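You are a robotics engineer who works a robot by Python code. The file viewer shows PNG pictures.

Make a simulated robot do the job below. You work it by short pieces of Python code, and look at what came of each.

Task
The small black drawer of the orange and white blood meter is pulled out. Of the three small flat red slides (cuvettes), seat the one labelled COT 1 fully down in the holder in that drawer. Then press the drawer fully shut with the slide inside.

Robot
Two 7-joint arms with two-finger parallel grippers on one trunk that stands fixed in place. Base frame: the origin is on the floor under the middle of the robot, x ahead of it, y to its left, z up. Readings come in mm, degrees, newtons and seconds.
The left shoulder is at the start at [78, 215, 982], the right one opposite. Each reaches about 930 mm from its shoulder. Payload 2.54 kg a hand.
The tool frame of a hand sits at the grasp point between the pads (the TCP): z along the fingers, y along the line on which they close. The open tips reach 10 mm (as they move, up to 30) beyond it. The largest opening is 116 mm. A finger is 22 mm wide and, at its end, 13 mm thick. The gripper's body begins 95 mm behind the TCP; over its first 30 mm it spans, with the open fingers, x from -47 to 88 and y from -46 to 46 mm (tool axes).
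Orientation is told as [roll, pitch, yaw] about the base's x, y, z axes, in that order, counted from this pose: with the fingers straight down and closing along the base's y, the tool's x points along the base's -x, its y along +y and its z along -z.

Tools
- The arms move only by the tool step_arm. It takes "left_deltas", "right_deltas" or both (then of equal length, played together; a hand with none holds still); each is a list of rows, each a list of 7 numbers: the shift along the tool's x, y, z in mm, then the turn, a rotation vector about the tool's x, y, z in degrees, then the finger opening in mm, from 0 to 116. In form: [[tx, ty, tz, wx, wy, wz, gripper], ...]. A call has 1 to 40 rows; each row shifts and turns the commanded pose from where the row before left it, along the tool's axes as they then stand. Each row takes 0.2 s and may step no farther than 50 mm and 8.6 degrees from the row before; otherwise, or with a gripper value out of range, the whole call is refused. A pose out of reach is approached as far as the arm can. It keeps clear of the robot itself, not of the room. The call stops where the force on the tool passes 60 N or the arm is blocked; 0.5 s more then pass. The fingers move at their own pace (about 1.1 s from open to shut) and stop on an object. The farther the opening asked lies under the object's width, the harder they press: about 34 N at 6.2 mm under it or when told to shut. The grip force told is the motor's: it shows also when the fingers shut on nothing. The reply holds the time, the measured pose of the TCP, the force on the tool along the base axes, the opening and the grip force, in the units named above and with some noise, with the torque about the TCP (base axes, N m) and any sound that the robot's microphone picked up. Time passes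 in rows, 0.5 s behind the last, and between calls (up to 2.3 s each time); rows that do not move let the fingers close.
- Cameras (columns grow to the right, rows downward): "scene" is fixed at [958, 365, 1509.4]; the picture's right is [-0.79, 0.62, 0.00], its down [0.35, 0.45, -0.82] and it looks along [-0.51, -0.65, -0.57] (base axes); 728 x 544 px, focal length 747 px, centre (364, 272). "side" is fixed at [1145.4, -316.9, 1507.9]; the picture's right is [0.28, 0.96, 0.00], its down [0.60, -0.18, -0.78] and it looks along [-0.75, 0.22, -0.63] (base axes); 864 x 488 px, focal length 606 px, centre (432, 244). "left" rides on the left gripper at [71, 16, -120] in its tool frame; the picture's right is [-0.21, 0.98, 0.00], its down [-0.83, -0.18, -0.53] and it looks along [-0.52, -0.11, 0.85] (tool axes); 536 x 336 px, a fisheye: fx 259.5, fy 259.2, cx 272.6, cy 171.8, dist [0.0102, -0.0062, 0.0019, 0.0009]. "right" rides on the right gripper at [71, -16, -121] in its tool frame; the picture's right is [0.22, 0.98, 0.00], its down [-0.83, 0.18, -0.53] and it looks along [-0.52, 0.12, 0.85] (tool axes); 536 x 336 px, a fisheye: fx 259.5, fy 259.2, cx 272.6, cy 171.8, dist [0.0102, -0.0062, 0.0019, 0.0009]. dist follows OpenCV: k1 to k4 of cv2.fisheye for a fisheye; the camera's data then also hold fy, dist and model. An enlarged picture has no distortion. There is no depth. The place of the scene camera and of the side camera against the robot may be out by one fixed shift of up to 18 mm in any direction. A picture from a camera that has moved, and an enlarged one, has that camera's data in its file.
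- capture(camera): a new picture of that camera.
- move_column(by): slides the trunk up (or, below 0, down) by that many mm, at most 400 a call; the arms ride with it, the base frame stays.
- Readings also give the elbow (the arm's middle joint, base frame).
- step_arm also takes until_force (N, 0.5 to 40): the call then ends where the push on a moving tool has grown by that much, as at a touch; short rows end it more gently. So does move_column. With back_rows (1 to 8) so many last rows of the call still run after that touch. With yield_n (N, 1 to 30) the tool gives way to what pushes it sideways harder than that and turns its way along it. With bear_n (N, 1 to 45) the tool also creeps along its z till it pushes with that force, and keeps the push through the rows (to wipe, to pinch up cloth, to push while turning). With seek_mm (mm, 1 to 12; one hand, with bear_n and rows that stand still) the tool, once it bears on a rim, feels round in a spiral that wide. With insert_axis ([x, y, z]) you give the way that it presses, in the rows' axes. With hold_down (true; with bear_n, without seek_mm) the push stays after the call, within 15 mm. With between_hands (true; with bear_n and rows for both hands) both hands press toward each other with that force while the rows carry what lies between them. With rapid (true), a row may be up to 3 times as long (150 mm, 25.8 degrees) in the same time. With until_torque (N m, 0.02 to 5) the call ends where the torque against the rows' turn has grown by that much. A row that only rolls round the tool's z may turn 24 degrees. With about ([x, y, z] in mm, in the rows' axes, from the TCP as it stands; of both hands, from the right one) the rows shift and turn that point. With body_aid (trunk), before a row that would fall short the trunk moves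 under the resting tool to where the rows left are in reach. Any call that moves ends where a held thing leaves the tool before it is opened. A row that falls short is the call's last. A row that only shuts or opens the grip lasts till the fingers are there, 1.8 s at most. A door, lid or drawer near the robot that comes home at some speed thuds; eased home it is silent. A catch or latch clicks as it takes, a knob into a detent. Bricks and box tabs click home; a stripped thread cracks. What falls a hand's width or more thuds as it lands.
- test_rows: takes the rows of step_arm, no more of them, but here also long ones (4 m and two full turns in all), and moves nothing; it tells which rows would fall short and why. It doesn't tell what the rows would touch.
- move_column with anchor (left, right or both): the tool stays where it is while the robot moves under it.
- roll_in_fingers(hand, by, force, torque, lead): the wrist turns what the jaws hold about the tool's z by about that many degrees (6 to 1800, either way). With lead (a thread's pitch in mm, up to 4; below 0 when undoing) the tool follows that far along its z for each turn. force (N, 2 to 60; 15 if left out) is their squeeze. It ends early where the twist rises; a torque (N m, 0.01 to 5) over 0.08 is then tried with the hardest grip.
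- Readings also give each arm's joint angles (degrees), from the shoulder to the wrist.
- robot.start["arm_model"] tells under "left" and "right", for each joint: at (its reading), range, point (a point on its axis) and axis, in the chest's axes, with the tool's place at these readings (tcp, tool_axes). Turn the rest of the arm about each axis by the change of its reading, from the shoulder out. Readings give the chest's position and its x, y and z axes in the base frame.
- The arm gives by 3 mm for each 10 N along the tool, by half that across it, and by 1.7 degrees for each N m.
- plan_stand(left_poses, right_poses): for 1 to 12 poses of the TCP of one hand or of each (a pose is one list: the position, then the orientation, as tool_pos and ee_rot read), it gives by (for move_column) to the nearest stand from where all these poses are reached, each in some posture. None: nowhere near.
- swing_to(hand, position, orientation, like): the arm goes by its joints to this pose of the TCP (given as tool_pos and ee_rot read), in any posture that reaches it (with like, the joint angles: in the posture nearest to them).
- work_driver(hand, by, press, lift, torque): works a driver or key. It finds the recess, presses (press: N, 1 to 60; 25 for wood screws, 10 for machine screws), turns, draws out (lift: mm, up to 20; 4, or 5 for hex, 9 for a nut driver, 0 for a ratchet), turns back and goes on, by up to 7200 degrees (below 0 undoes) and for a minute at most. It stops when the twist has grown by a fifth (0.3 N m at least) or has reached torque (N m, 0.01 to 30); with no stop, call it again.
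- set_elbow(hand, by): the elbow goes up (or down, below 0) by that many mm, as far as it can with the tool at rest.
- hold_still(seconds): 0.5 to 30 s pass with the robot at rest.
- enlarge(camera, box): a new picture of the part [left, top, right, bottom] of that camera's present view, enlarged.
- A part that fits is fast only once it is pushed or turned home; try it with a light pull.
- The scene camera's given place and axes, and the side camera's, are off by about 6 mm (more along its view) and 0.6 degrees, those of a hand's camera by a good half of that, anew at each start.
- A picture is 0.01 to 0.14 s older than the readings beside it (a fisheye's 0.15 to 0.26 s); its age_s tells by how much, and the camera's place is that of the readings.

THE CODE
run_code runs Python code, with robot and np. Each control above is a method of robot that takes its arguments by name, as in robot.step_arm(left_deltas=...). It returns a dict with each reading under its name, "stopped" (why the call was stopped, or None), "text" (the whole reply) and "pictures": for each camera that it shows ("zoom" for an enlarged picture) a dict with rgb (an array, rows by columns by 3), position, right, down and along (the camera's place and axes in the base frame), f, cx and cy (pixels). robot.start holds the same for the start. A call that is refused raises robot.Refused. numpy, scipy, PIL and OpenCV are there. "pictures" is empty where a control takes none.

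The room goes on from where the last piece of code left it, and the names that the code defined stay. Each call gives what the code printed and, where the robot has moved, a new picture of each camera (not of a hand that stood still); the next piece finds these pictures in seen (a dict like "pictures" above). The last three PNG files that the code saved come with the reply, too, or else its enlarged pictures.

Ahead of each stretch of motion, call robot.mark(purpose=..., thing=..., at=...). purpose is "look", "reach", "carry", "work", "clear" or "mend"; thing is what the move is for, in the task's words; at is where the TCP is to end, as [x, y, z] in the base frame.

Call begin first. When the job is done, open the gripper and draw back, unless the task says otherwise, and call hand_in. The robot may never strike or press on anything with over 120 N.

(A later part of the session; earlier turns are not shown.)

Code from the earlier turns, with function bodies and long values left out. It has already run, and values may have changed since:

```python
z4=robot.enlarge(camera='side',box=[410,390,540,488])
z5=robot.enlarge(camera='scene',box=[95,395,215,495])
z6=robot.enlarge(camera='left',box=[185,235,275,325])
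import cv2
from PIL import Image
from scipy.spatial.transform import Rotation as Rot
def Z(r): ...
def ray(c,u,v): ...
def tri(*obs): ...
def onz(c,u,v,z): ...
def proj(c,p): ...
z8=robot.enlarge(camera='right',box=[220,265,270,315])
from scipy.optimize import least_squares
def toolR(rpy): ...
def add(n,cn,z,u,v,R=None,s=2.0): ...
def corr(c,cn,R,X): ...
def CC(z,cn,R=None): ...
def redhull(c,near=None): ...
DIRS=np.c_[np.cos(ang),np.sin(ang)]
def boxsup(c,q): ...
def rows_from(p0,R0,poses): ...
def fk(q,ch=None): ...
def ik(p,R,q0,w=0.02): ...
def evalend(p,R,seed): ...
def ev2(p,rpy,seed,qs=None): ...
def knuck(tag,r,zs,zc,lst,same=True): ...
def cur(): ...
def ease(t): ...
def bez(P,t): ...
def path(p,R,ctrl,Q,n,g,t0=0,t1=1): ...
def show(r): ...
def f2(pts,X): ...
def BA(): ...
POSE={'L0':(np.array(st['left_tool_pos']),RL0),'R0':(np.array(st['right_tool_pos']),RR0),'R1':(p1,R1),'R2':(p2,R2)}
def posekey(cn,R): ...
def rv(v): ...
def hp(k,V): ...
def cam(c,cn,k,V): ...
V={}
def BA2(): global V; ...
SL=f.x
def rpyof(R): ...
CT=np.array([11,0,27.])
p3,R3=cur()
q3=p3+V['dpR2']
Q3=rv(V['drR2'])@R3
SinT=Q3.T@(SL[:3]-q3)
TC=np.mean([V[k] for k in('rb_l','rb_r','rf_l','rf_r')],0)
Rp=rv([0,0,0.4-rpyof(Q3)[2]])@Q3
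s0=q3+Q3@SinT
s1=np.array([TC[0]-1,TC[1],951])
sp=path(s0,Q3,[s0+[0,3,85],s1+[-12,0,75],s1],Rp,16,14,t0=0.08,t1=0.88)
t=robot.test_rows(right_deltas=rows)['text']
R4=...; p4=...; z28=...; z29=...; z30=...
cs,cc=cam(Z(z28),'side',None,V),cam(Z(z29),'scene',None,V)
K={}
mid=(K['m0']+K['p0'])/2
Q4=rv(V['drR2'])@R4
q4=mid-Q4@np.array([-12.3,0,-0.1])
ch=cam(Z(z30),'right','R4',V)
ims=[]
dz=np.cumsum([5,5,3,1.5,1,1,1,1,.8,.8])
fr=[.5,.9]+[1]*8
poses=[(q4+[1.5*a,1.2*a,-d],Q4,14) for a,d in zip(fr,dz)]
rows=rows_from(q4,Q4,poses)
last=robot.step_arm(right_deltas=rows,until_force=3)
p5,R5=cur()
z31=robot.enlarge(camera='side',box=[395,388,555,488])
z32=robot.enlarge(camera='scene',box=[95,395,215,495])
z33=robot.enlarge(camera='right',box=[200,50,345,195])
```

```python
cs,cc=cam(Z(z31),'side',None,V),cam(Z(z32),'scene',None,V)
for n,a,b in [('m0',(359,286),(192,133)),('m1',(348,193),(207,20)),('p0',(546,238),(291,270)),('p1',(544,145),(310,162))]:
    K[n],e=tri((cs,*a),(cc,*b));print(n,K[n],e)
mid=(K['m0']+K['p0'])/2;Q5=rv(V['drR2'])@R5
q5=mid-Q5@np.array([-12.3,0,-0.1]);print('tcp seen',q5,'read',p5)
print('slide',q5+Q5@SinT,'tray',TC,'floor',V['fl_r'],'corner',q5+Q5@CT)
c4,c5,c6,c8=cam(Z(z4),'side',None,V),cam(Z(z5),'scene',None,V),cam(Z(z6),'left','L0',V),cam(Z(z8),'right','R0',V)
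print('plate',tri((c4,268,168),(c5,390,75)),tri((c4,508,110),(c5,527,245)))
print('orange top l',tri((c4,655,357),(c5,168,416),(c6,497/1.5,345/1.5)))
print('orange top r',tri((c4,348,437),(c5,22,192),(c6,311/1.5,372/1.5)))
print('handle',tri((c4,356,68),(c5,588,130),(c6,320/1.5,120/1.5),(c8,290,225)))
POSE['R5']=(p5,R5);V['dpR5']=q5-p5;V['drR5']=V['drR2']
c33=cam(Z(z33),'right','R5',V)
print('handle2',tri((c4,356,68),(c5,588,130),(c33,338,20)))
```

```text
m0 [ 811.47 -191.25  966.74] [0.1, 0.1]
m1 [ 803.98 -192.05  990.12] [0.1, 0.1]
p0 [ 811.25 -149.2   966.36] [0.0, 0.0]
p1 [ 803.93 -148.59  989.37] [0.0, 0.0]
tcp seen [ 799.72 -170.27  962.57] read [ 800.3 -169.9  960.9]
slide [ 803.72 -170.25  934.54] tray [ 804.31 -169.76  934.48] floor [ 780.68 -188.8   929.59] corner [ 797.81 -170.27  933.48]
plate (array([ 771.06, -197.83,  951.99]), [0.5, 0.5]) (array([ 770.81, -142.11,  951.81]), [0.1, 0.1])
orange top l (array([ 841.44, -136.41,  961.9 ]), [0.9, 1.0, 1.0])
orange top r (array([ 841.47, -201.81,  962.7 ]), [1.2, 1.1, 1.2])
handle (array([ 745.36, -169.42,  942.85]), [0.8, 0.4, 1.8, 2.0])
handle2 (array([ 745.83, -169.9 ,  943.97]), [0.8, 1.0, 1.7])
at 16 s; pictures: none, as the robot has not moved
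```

```python
CP=np.array([-11,0,19.])
qe=np.array([741.5-9,-170.0,944.8])-Q5@CP
qs=q5+[0,0,0.4]
poses=path(qs,Q5,[qs+[0,0,62],qe+[-10,0,58],qe],Q5,12,21.5)
poses=[(a,B,21.5 if i<3 else 0) for i,(a,B,g) in enumerate(poses)]
edge=[Q5@np.array([x,0,z]) for x in np.linspace(-12,12,7) for z in (27,20,10,0)]
def dbox(p,x0,x1,z0,z1): return np.hypot(max(x0-p[0],0,p[0]-x1),max(z0-p[2],0,p[2]-z1))
for a,_,g in poses: print(a,g,round(min(min(dbox(a+e,768,776,920,953.5),dbox(a+e,741.5,768,939,948)) for e in edge),1))
rows=rows_from(q5,Q5,[(qs,Q5,21.5),(qs,Q5,21.5),(qs,Q5,21.5)]+poses)
t=robot.test_rows(right_deltas=rows)['text'];print(t)
if 'every row' in t:
    robot.mark(purpose='clear',thing='slide COT 1',at=[float(v) for v in p5])
    last=robot.step_arm(right_deltas=[[0,0,0,0,0,0,21.5]]);show(last)
    if last['stopped'] is None and last['right_opening']>19.5:
        robot.mark(purpose='reach',thing='drawer',at=[float(v) for v in qe])
        last=robot.step_arm(right_deltas=rows_from(q5,Q5,poses));show(last)
    r6=last;p6,R6=cur()
    z34=robot.enlarge(camera='side',box=[380,370,560,488])
    z35=robot.enlarge(camera='scene',box=[95,375,255,495])
    z36=robot.enlarge(camera='right',box=[200,90,345,235])
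```

```text
[ 799.   -170.26  972.  ] 21.5 15.7
[ 795.99 -170.26  982.37] 21.5 16.1
[ 789.78 -170.24  992.29] 21.5 14.4
[ 780.19 -170.22 1000.25] 0 17.4
[ 767.86 -170.19 1005.08] 0 22.4
[ 754.14 -170.16 1006.16] 0 27.3
[ 740.74 -170.13 1003.38] 0 26.2
[ 729.34 -170.1   997.14] 0 23.5
[ 721.14 -170.08  988.3 ] 0 17.7
[ 716.61 -170.07  978.07] 0 9.6
[ 715.31 -170.06  967.91] 0 6.3
[ 716.06 -170.06  959.35] 0 5.7
every row is in reach
{'stopped': None, 't': 16.3, 'right_tool_pos': [800.2, -169.9, 961.1], 'right_ee_rot': [-0.1, -18.5, 0.1], 'right_wrist_force': [0.2, 0.0, 0.9], 'right_mean force': [-0.03, -0.13, 0.27], 'right_moment': [0.0, -0.03, -0.01], 'right_opening': 21.1, 'right_gripper_force': 0.0, 'right_joint angles': [111.6, 9.1, -108.6, 27.6, -72.5, 84.4, -162.9], 'right_elbow': [405.9, -249.4, 1103.2], "right joints allow a turn about the tool's z of": [340.0, -10.0], 'chest position': [48.2, -0.4, 983.4]}
>> right joints allow a turn about the tool's z of: [340.0, -10.0]
{'stopped': None, 't': 19.1, 'right_tool_pos': [716.4, -169.7, 956.9], 'right_ee_rot': [0.2, -18.1, -0.1], 'right_wrist_force': [0.4, 0.2, 0.1], 'right_moment': [0.02, 0.0, 0.01], 'right_opening': 0.0, 'right_gripper_force': 27.5, 'right_joint angles': [119.2, 26.8, -108.6, 66.1, -75.2, 81.6, -143.4], 'right_elbow': [362.1, -356.4, 1134.1], "right joints allow a turn about the tool's z of": [320.0, -30.0], 'chest position': [48.3, -0.4, 983.4]}
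>> right joints allow a turn about the tool's z of: [320.0, -30.0]
at 19 s; pictures: scene, right, side, 080_zoom.png, 081_zoom.png, 082_zoom.png
```

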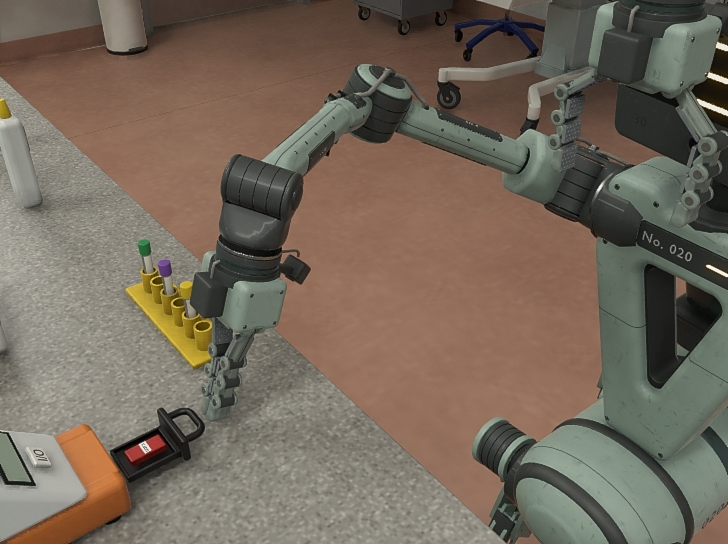

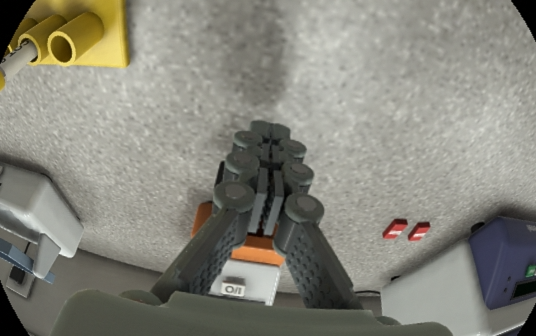

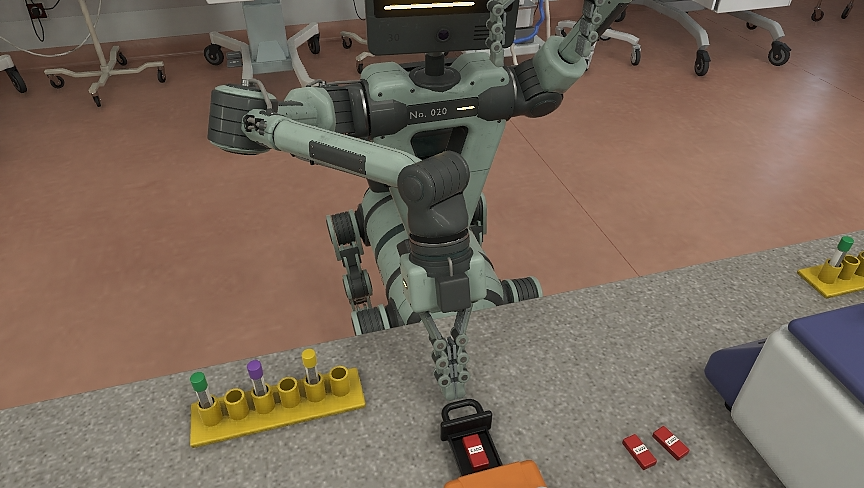

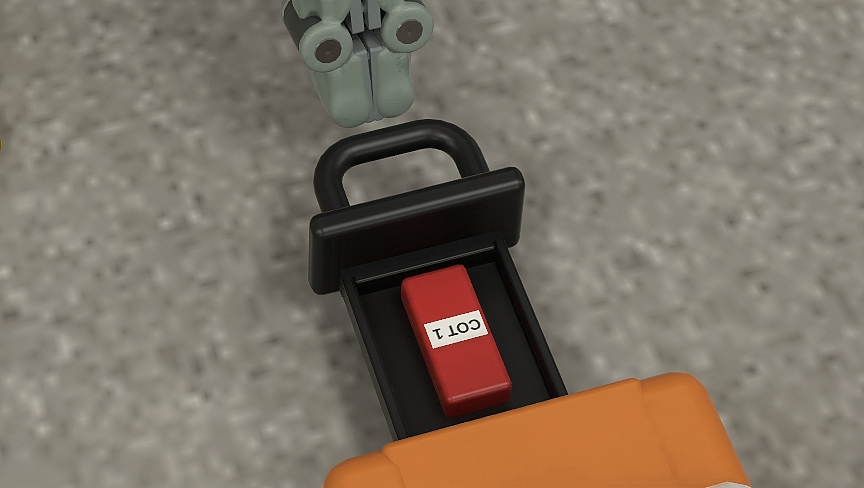

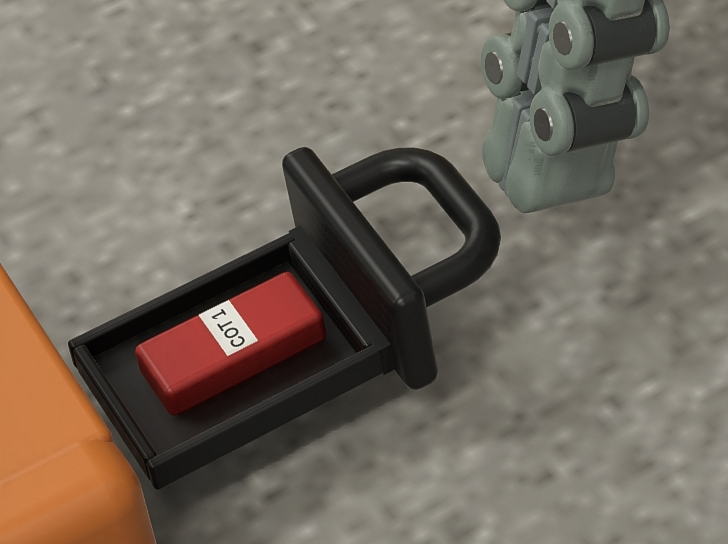

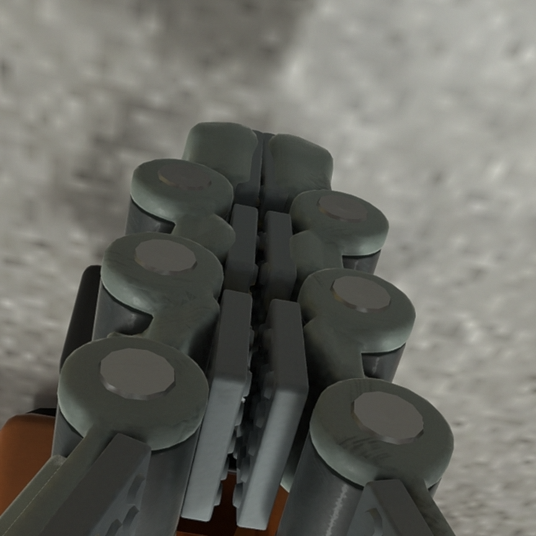

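```python
cs,cc=cam(Z(z34),'side',None,V),cam(Z(z35),'scene',None,V)
for a,b in [((424,323),(198,314)),((480,310),(229,300)),((488,333),(257,340)),((432,349),(227,357))]: print('label',tri((cs,*a),(cc,*b)))
def boxsup2(c,q):
    R=Rot.from_euler('xyz',q[3:],degrees=True).as_matrix();L,W,H,r=SL[4:]
    uv=np.array([proj(c,q[:3]+R@np.array([a*(L/2-r),b*(W/2-r),d*(H/2-r)])) for a in(-1,1) for b in(-1,1) for d in(-1,1)])
    return (uv@DIRS.T).max(0)+r*c['f']/((q[:3]-c['position'])@c['along'])
sp_=[(redhull(cs,np.array([455,340,100]))@DIRS.T).max(0),(redhull(cc,np.array([230,340,115]))@DIRS.T).max(0)]
f=least_squares(lambda q:np.concatenate([boxsup2(c,q)-s_ for c,s_ in zip((cs,cc),sp_)]),[804,-170,934,0,0,0],loss='soft_l1');print(f.x,'bottom',f.x[2]-SL[6]/2,np.abs(f.fun).mean())
a=tri((cs,328,51),(cc,493,67));b=tri((cs,409,32),(cc,543,124));print(a,b)
Q6=rv(V['drR2'])@R6;q6=(a[0]+b[0])/2-Q6@np.array([-12.3,0,0]);print(q6,'contact',q6+Q6@CP)
```

```text
label (array([ 804.1 , -177.35,  941.63]), [3.2, 3.2])
label (array([ 804.13, -165.15,  950.52]), [1.8, 1.8])
label (array([ 802.01, -162.05,  937.46]), [3.0, 3.0])
label (array([ 801.89, -174.42,  927.02]), [1.9, 1.9])
[ 803.08 -169.81  934.45   -2.25    1.2    -0.28] bottom 930.1117391638085 0.6670381981502732
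(array([ 727.37, -181.68,  964.96]), [0.2, 0.2]) (array([ 727.23, -158.2 ,  964.81]), [0.2, 0.2])
[ 715.6  -169.94  961.08] contact [ 731.94 -169.84  946.41]
at 19 s; pictures: none, as the robot has not moved
```

```python
L=[tri((cs,*a),(cc,*b)) for a,b in [((424,323),(229,300)),((480,310),(257,340)),((488,333),(227,357)),((432,349),(198,314))]]
for l in L: print(l)
zs=np.array([l[0][2] for l in L])
if np.ptp(zs)<0.8 and abs(zs.mean()-938.8)<1:
    steps=[5]*12+[4,3,2]+[1.3]*7;dx=np.cumsum(steps);dv=np.array([np.cos(np.radians(.3)),np.sin(np.radians(.3)),0])
    poses=[(q6+dv*d+[0,0,-2.5*min(1,d/8)],Q6,0) for d in dx]
    rows=rows_from(q6,Q6,poses);t=robot.test_rows(right_deltas=rows)['text'];print(t,dx[-1])
    if 'every row' in t:
        robot.mark(purpose='work',thing='drawer',at=[float(v) for v in p6+dv*73.5+[0,0,-2.5]])
        last=robot.step_arm(right_deltas=rows,until_force=6);show(last)
        r7=last;p7,R7=cur();print(p7-p6)
        z37=robot.enlarge(camera='side',box=[410,390,540,488])
        z38=robot.enlarge(camera='scene',box=[50,410,210,530])
        z39=robot.enlarge(camera='left',box=[185,235,275,325])
```

```text
(array([ 799.24, -177.18,  939.26]), [0.1, 0.1])
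(array([ 799.64, -162.  ,  939.54]), [0.1, 0.1])
(array([ 806.59, -162.13,  939.06]), [0.2, 0.2])
(array([ 806.62, -177.61,  939.08]), [0.1, 0.1])
every row is in reach 78.09999999999998
{'stopped': "stopped in row 20 (right hand): the force on the tool changed by as much as was asked; the commanded pose now lies on the row's line, as far along as the tool got", 't': 23.7, 'right_tool_pos': [788.5, -168.3, 957.4], 'right_ee_rot': [0.2, -17.9, 0.2], 'right_wrist_force': [0.7, 0.7, 0.1], 'right_moment': [0.01, 0.02, 0.03], 'right_opening': 0.0, 'right_gripper_force': 26.9, 'right_joint angles': [112.2, 12.8, -106.7, 35.5, -74.4, 84.2, -158.9], 'right_elbow': [402.3, -275.4, 1109.9], "right joints allow a turn about the tool's z of": [330.0, -10.0], 'chest position': [48.2, -0.4, 983.5]}
>> right joints allow a turn about the tool's z of: [330.0, -10.0]
>> heard: click
>> stopped in row 20 (right hand): the force on the tool changed by as much as was asked; the commanded pose now lies on the row's line, as far along as the tool got
[72.1  1.4  0.5]
at 24 s; pictures: scene, right, side, 086_zoom.png, 087_zoom.png, 088_zoom.png
```

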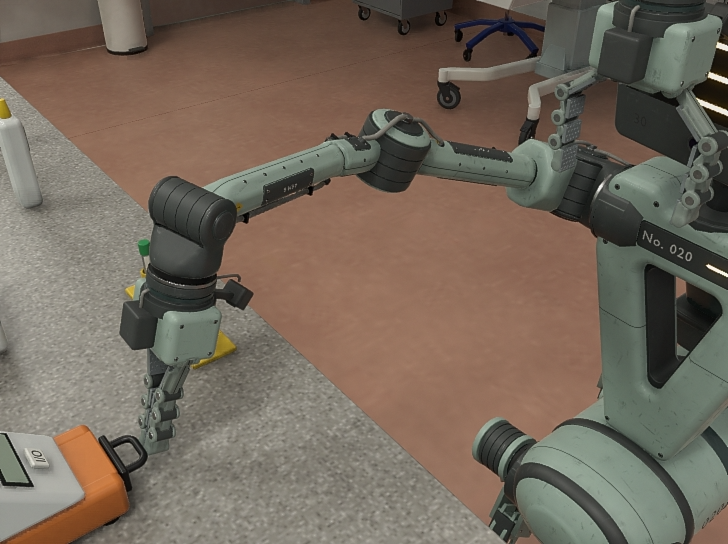

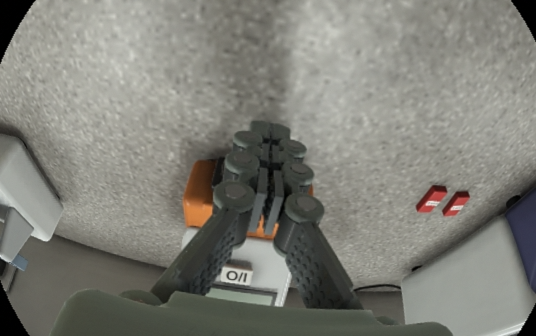

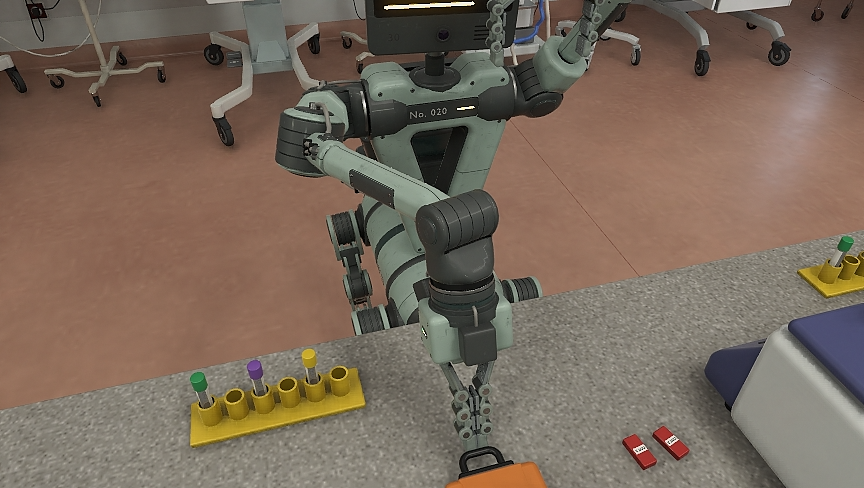

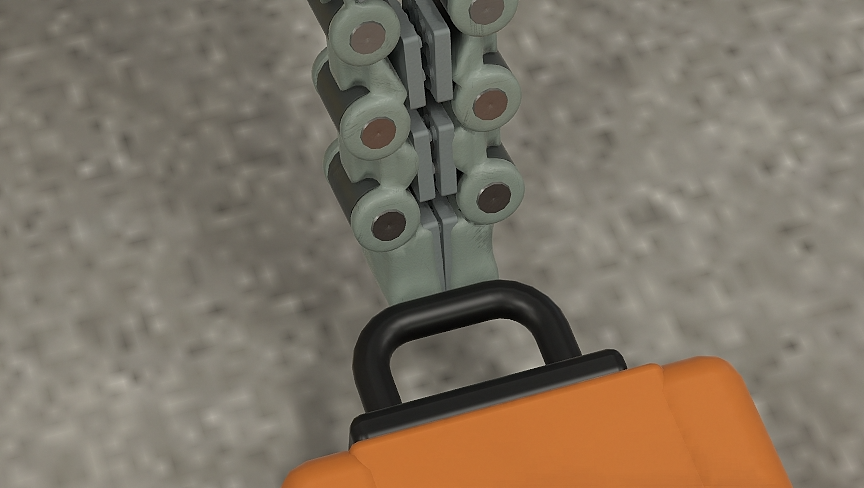

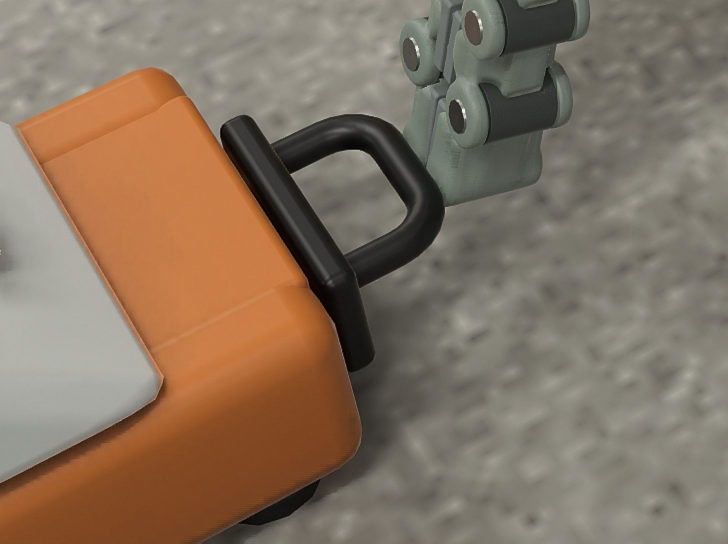

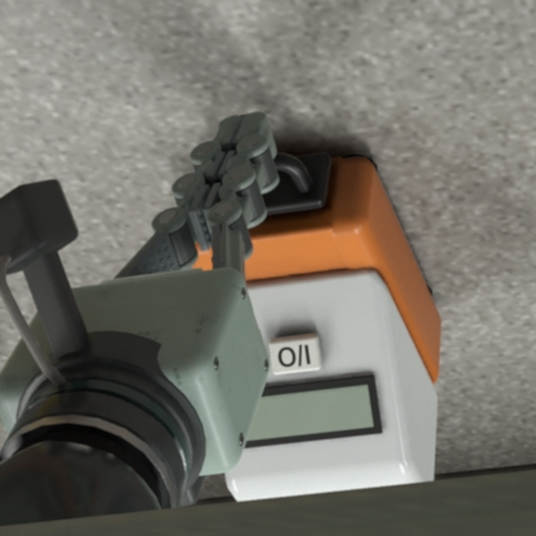

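```python
cs,cc=cam(Z(z37),'side',None,V),cam(Z(z38),'scene',None,V)
print('plate l',tri((cs,618,355),(cc,345,277)),'was 770.81 -142.11 951.81')
print('plate r',tri((cs,357,421),(cc,234,122)),'was 771.06 -197.83 951.99')
print('orange l',tri((cs,660,364),(cc,306,286)),tri((c4,655,357),(c5,168,416)))
print('orange r',tri((cs,353,445),(cc,187,98)),tri((c4,348,437),(c5,22,192)))
print('plate inner face before',onz(c5,755/1.5,457/1.5,934.5))
z40=robot.enlarge(camera='scene',box=[85,428,175,496])
z41=robot.enlarge(camera='left',box=[215,255,255,295])
for i,z in enumerate((z40,z41)):
    im=(255*(Z(z)['rgb']/255.)**.6).astype(np.uint8);Image.fromarray(im).save(f'g{i}.png')
```

```text
plate l (array([ 833.52, -141.24,  951.65]), [0.0, 0.0]) was 770.81 -142.11 951.81
plate r (array([ 834.  , -197.8 ,  952.11]), [1.1, 1.1]) was 771.06 -197.83 951.99
orange l (array([ 842.49, -136.38,  960.04]), [0.1, 0.1]) (array([ 840.65, -136.85,  960.28]), [0.1, 0.1])
orange r (array([ 842.01, -202.05,  960.2 ]), [0.1, 0.1]) (array([ 840.46, -202.57,  960.72]), [0.1, 0.1])
plate inner face before [ 775.47 -147.33  934.5 ]
at 24 s; pictures: g0.png, g1.png
```

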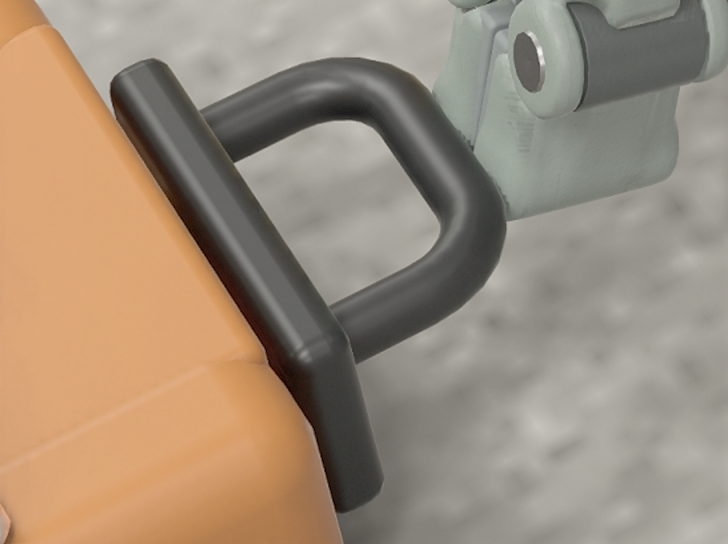

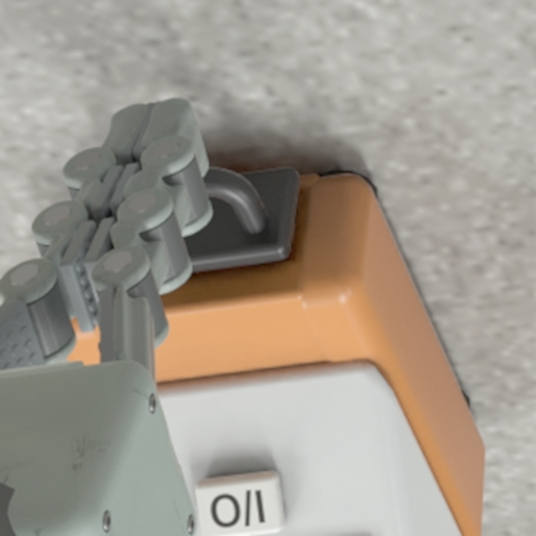

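```python
def ony(c,u,v,y):
    o,d=ray(c,u,v);return o+d*(y-o[1])/d[1]
def onx(c,u,v,x):
    o,d=ray(c,u,v);return o+d*(x-o[0])/d[0]
for x in (836,838,840.5):
    a=onx(c6,331/1.5,329/1.5,x);b=onx(c6,485/1.5,309/1.5,x);print(x,a,b,(a+b)/2,onx(c6,492/1.5,250/1.5,x),'hand',onx(c33,250,495,x),onx(ch,240,431,x))
print('tray rear by left',onx(c6,349/1.5,268/1.5,829.4),onx(c6,457/1.5,252/1.5,829.4))
c40=cam(Z(z40),'scene',None,V);c41=cam(Z(z41),'left','L0',V)
def drawbox(c,im,lo_,hi_,col,k):
    import itertools
    cs_=list(itertools.product(*zip(lo_,hi_)))
    for a in cs_:
        for b in cs_:
            if sum(x!=y for x,y in zip(a,b))==1: cv2.line(im,tuple(np.int32(proj(c,a)*k*16)),tuple(np.int32(proj(c,b)*k*16)),col,1,cv2.LINE_AA,4)
for i,(c,dp,dm) in enumerate([(c5,0,0),(c40,62.7,1.7),(c41,62.7,1.7)]):
    im=cv2.resize((255*(c['rgb']/255.)**.6).astype(np.uint8),None,fx=1.5,fy=1.5,interpolation=cv2.INTER_CUBIC)
    drawbox(c,im,[768.5+dp,-199,922.5],[775.5+dp,-140.5,953],(0,255,0),1.5)
    drawbox(c,im,[840.5+dm,-218,918],[870+dm,-121,962],(0,0,255),1.5)
    Image.fromarray(im).save(f'o{i}.png')
```

```text
836 [ 836.   -194.38  952.57] [ 836.  -139.8  952.8] [ 836.   -167.09  952.68] [ 836.   -140.44  929.85] hand [ 836.   -164.32  953.51] [ 836.   -167.96  952.34]
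838 [ 838.   -195.42  951.11] [ 838.   -140.62  951.33] [ 838.   -168.02  951.22] [ 838.   -141.26  928.29] hand [ 838.   -164.05  952.  ] [ 838.   -167.73  950.6 ]
840.5 [ 840.5  -196.71  949.27] [ 840.5  -141.65  949.5 ] [ 840.5  -169.18  949.38] [ 840.5  -142.29  926.35] hand [ 840.5  -163.7   950.12] [ 840.5  -167.44  948.41]
tray rear by left [ 829.4  -189.39  934.3 ] [ 829.4  -150.41  933.85]
at 24 s; pictures: o0.png, o1.png, o2.png
```

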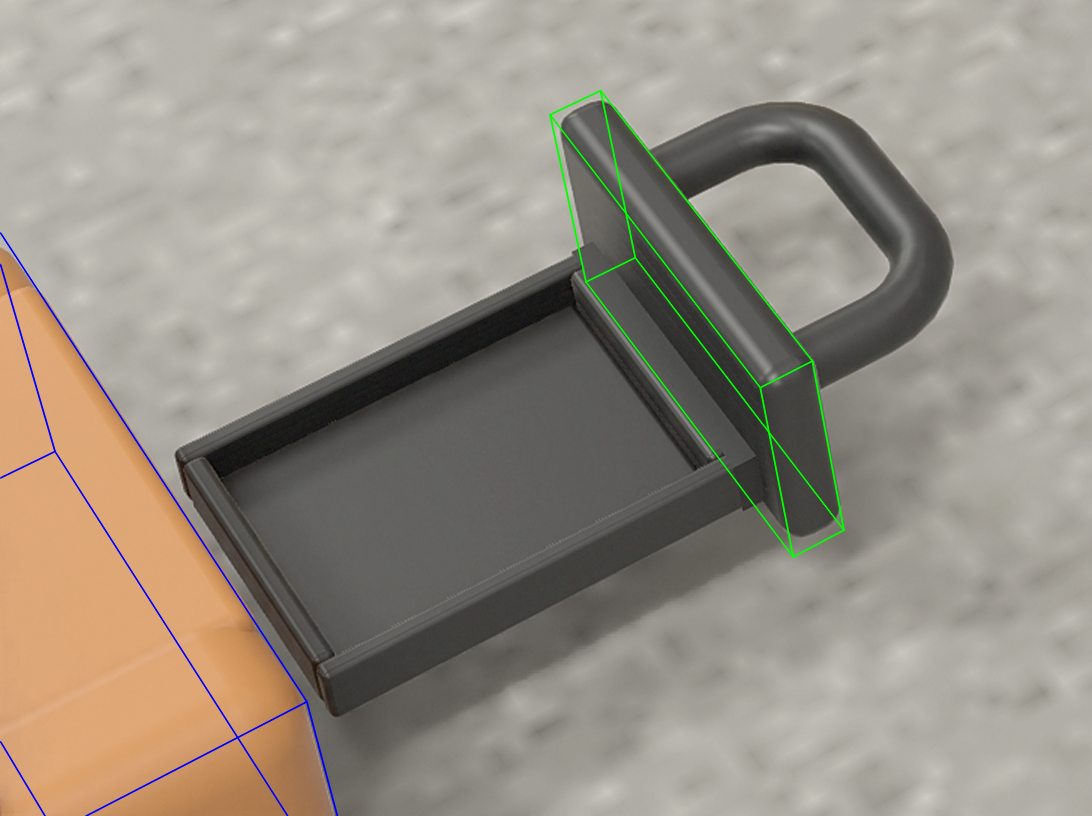

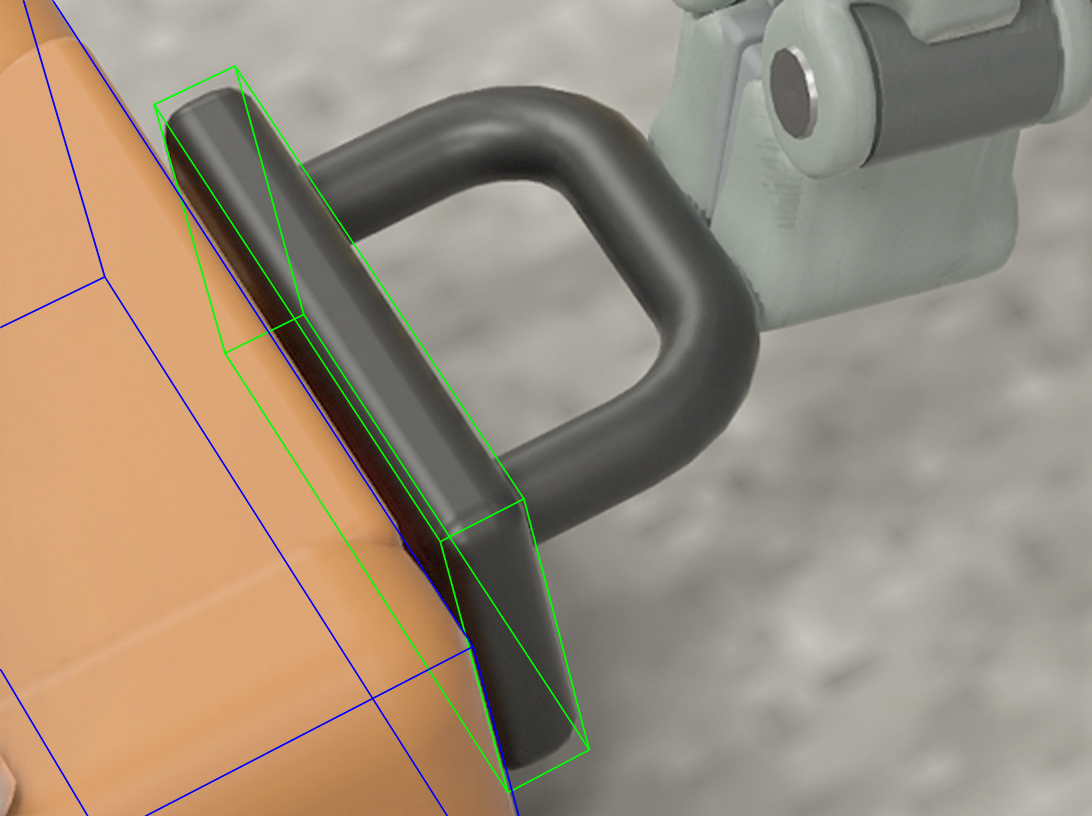

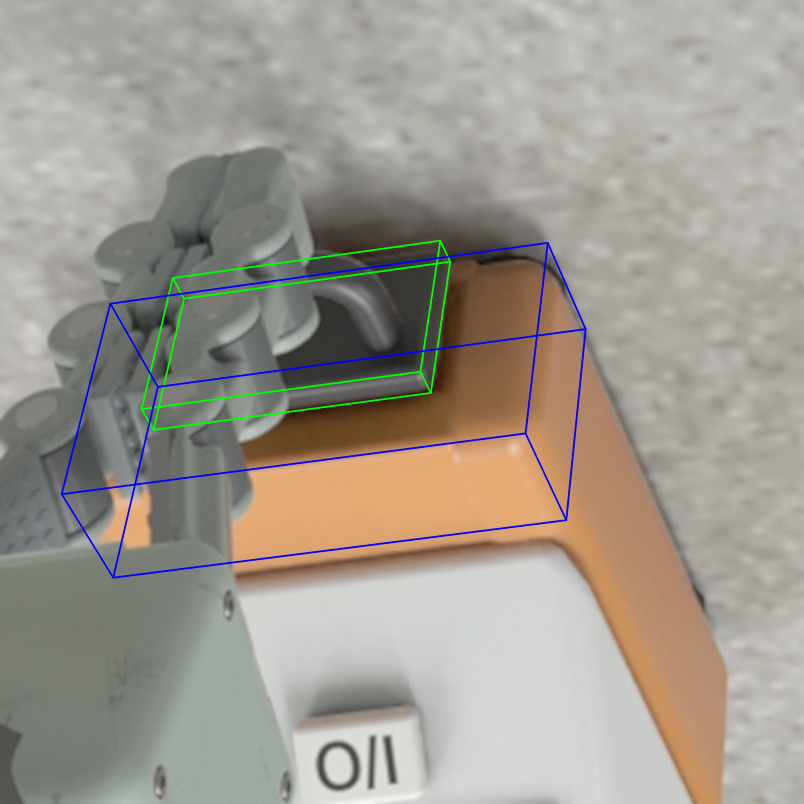

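```python
rows=rows_from(p7,R7,[(p7+[d,0,0],R7,0) for d in (1,2,3,4,5,5,5,5)])
robot.mark(purpose='work',thing='drawer',at=[float(v) for v in p7+[5,0,0]])
last=robot.step_arm(right_deltas=rows,until_force=18);show(last)
r8=last;p8,R8=cur();print(p8-p7)
z42=robot.enlarge(camera='scene',box=[85,428,175,496])
z43=robot.enlarge(camera='side',box=[410,390,540,488])
def shift(a,b,box):
    A=cv2.cvtColor(Z(a)['rgb'],cv2.COLOR_RGB2BGR);B=cv2.cvtColor(Z(b)['rgb'],cv2.COLOR_RGB2BGR)
    m=cv2.matchTemplate(B,A[box[1]:box[3],box[0]:box[2]],cv2.TM_CCOEFF_NORMED);_,v,_,l=cv2.minMaxLoc(m);return np.array(l)-box[:2],round(v,2)
print('handle',shift(z40,z42,[240,45,400,140]),'housing',shift(z40,z42,[15,15,75,70]))
print('handle',shift(z37,z43,[500,285,590,345]),'housing',shift(z37,z43,[645,345,770,420]))
```

```text
{'stopped': None, 't': 25.4, 'right_tool_pos': [793.3, -167.7, 957.6], 'right_ee_rot': [-0.1, -18.0, 0.4], 'right_wrist_force': [-5.6, -0.3, -0.1], 'right_mean force': [-5.68, 0.17, -1.06], 'right_moment': [0.0, 0.1, 0.04], 'right_opening': 0.0, 'right_gripper_force': 27.2, 'right_joint angles': [111.6, 11.5, -106.8, 32.8, -74.5, 84.5, -160.4], 'right_elbow': [400.9, -265.2, 1106.3], "right joints allow a turn about the tool's z of": [330.0, -10.0], 'chest position': [47.9, -0.4, 983.5]}
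>> right joints allow a turn about the tool's z of: [330.0, -10.0]
[4.8 0.6 0.2]
handle (array([-24,  13]), 0.99) housing (array([10, 66]), 0.88)
handle (array([ 6, 13]), 0.98) housing (array([ 7, 14]), 0.97)
at 25 s; pictures: scene, right, side, 093_zoom.png, 094_zoom.png
```

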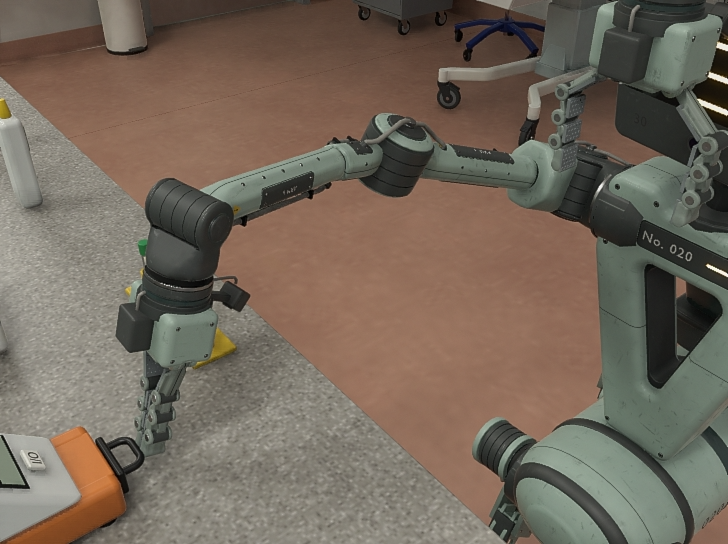

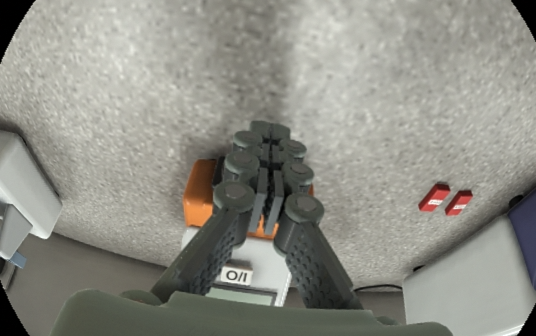

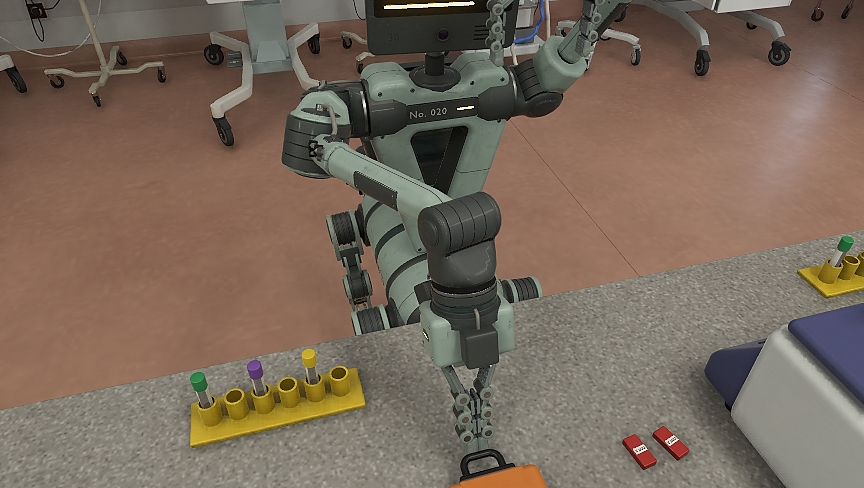

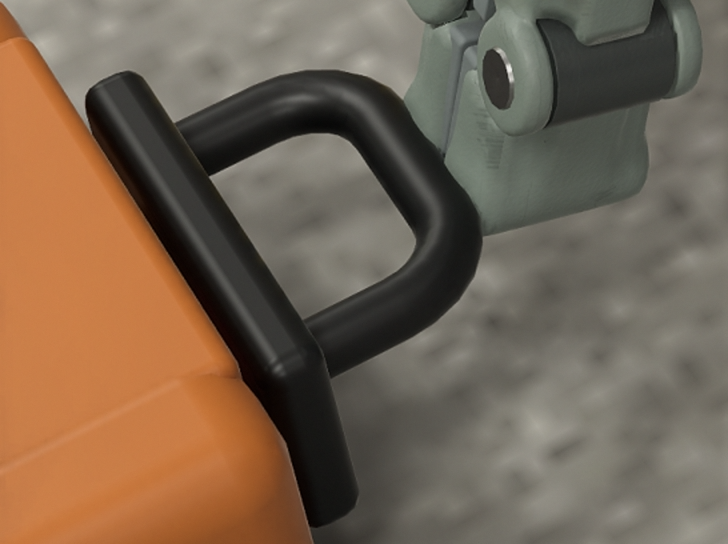

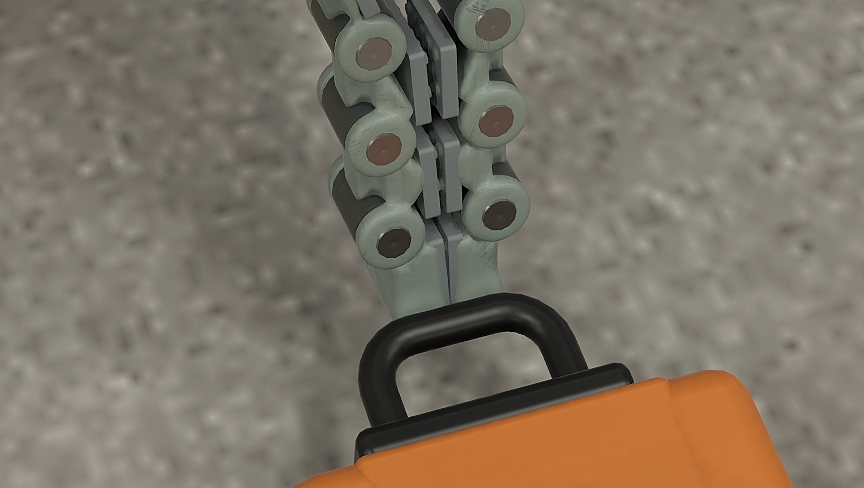

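```python
pe=p8+[-115,0,100]
poses=path(p8,R8,[p8+[-60,0,5],pe],R8,9,116)
poses=[(a,B,0 if i<1 else 116) for i,(a,B,g) in enumerate(poses)]
rows=rows_from(p8,R8,poses)
robot.mark(purpose='clear',thing='drawer',at=[float(v) for v in pe])
last=robot.step_arm(right_deltas=rows);show(last)
z44=robot.enlarge(camera='scene',box=[85,428,175,496])
z45=robot.enlarge(camera='side',box=[410,390,540,488])
print('handle',shift(z42,z44,[220,60,380,150]))
print('handle',shift(z43,z45,[505,295,595,355]),'housing',shift(z43,z45,[650,355,775,430]))
uv=proj(last['pictures']['right'],[860,-170,955]);print(uv)
z46=robot.enlarge(camera='right',box=[int(uv[0]-70),int(uv[1]-55),int(uv[0]+70),int(uv[1]+85)])
z47=robot.enlarge(camera='left',box=[185,235,275,325])
```

```text
{'stopped': None, 't': 27.7, 'right_tool_pos': [677.2, -167.4, 1055.6], 'right_ee_rot': [-0.1, -18.5, 0.0], 'right_wrist_force': [0.9, -0.1, -0.5], 'right_moment': [-0.02, 0.02, -0.01], 'right_opening': 115.7, 'right_gripper_force': 0.1, 'right_joint angles': [126.6, 26.5, -103.5, 64.6, -73.3, 92.3, -143.4], 'right_elbow': [342.6, -351.8, 1172.9], "right joints allow a turn about the tool's z of": [330.0, -30.0], 'chest position': [48.3, -0.4, 983.4]}
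>> right joints allow a turn about the tool's z of: [330.0, -30.0]
handle (array([0, 0]), 1.0)
handle (array([0, 0]), 1.0) housing (array([0, 0]), 1.0)
Traceback (most recent call last):
  File "code37", line 12, in <module>
    uv=proj(last['pictures']['right'],[860,-170,955]);print(uv)
            ~~~~~~~~~~~~~~~~^^^^^^^^^
KeyError: 'right'
at 28 s; pictures: scene, right, side, 097_zoom.png, 098_zoom.png
```

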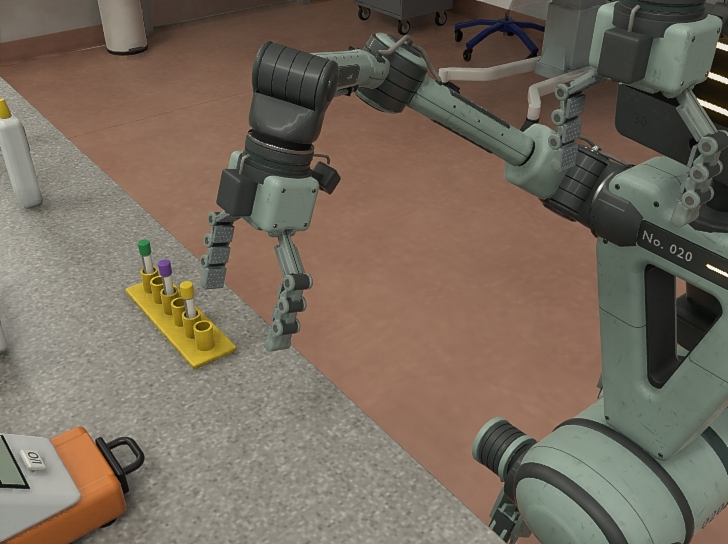

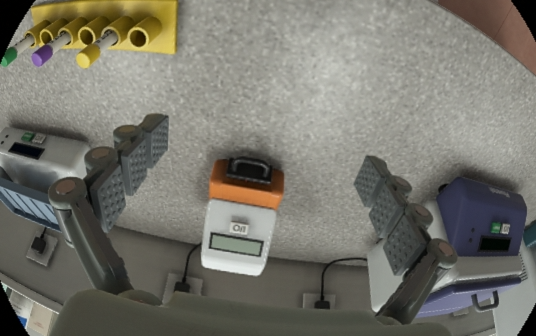

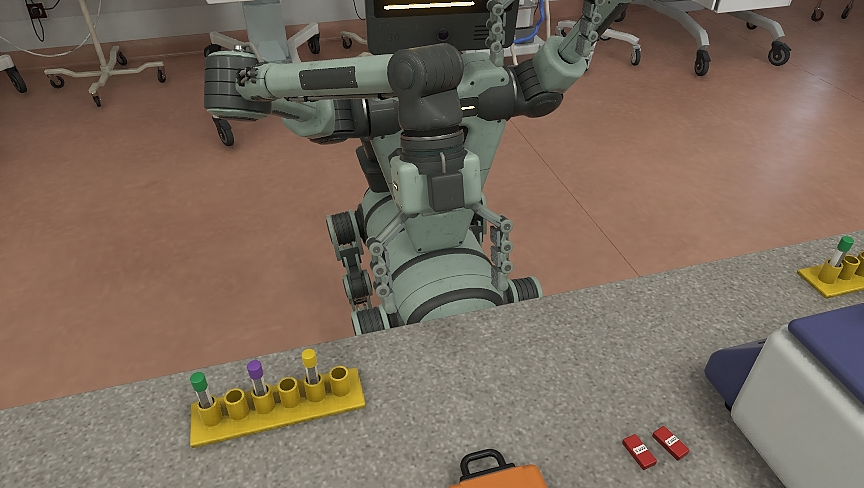

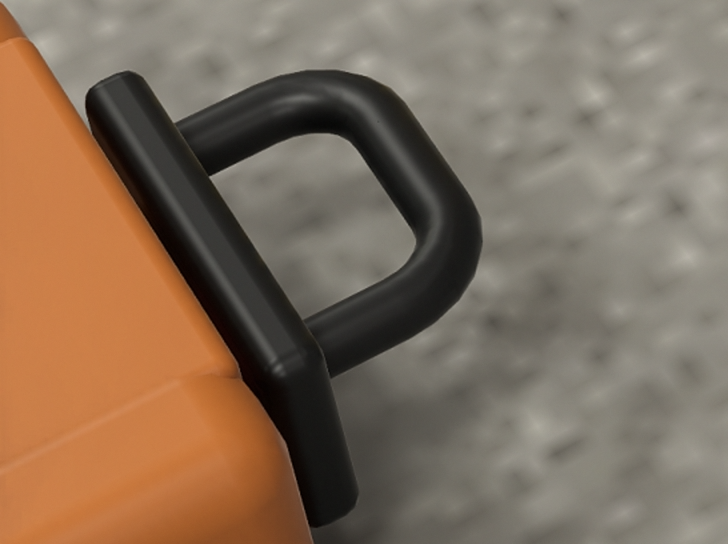

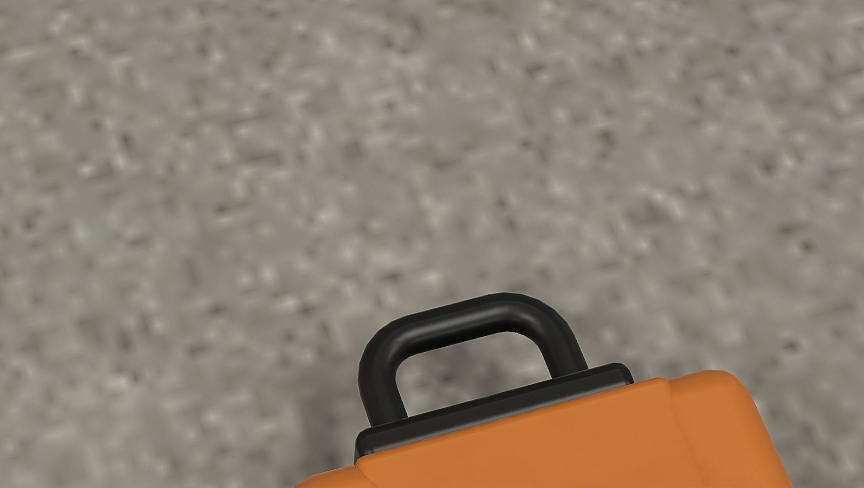

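```python
z46=robot.enlarge(camera='right',box=[175,140,315,280])
z47=robot.enlarge(camera='left',box=[200,250,265,315])
```

```text
at 28 s; pictures: 100_zoom.png, 101_zoom.png
```

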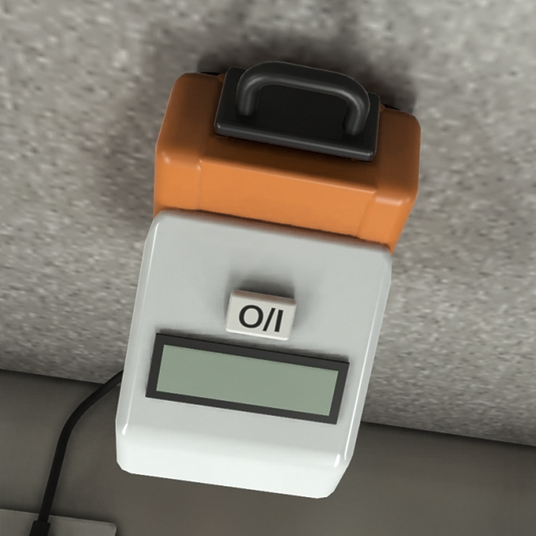

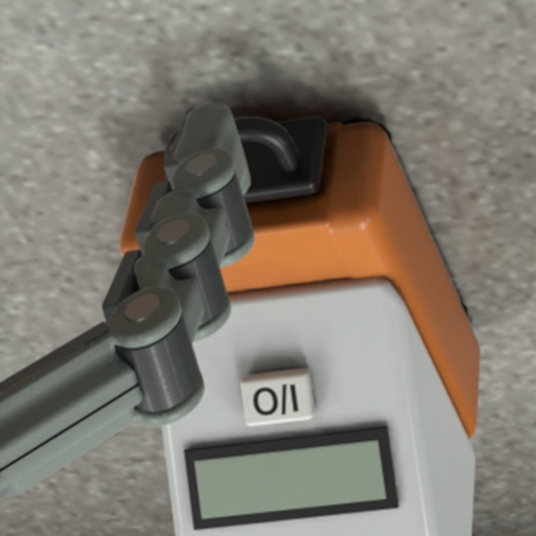

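Request:
hand_in()

```text
Handed in.
```

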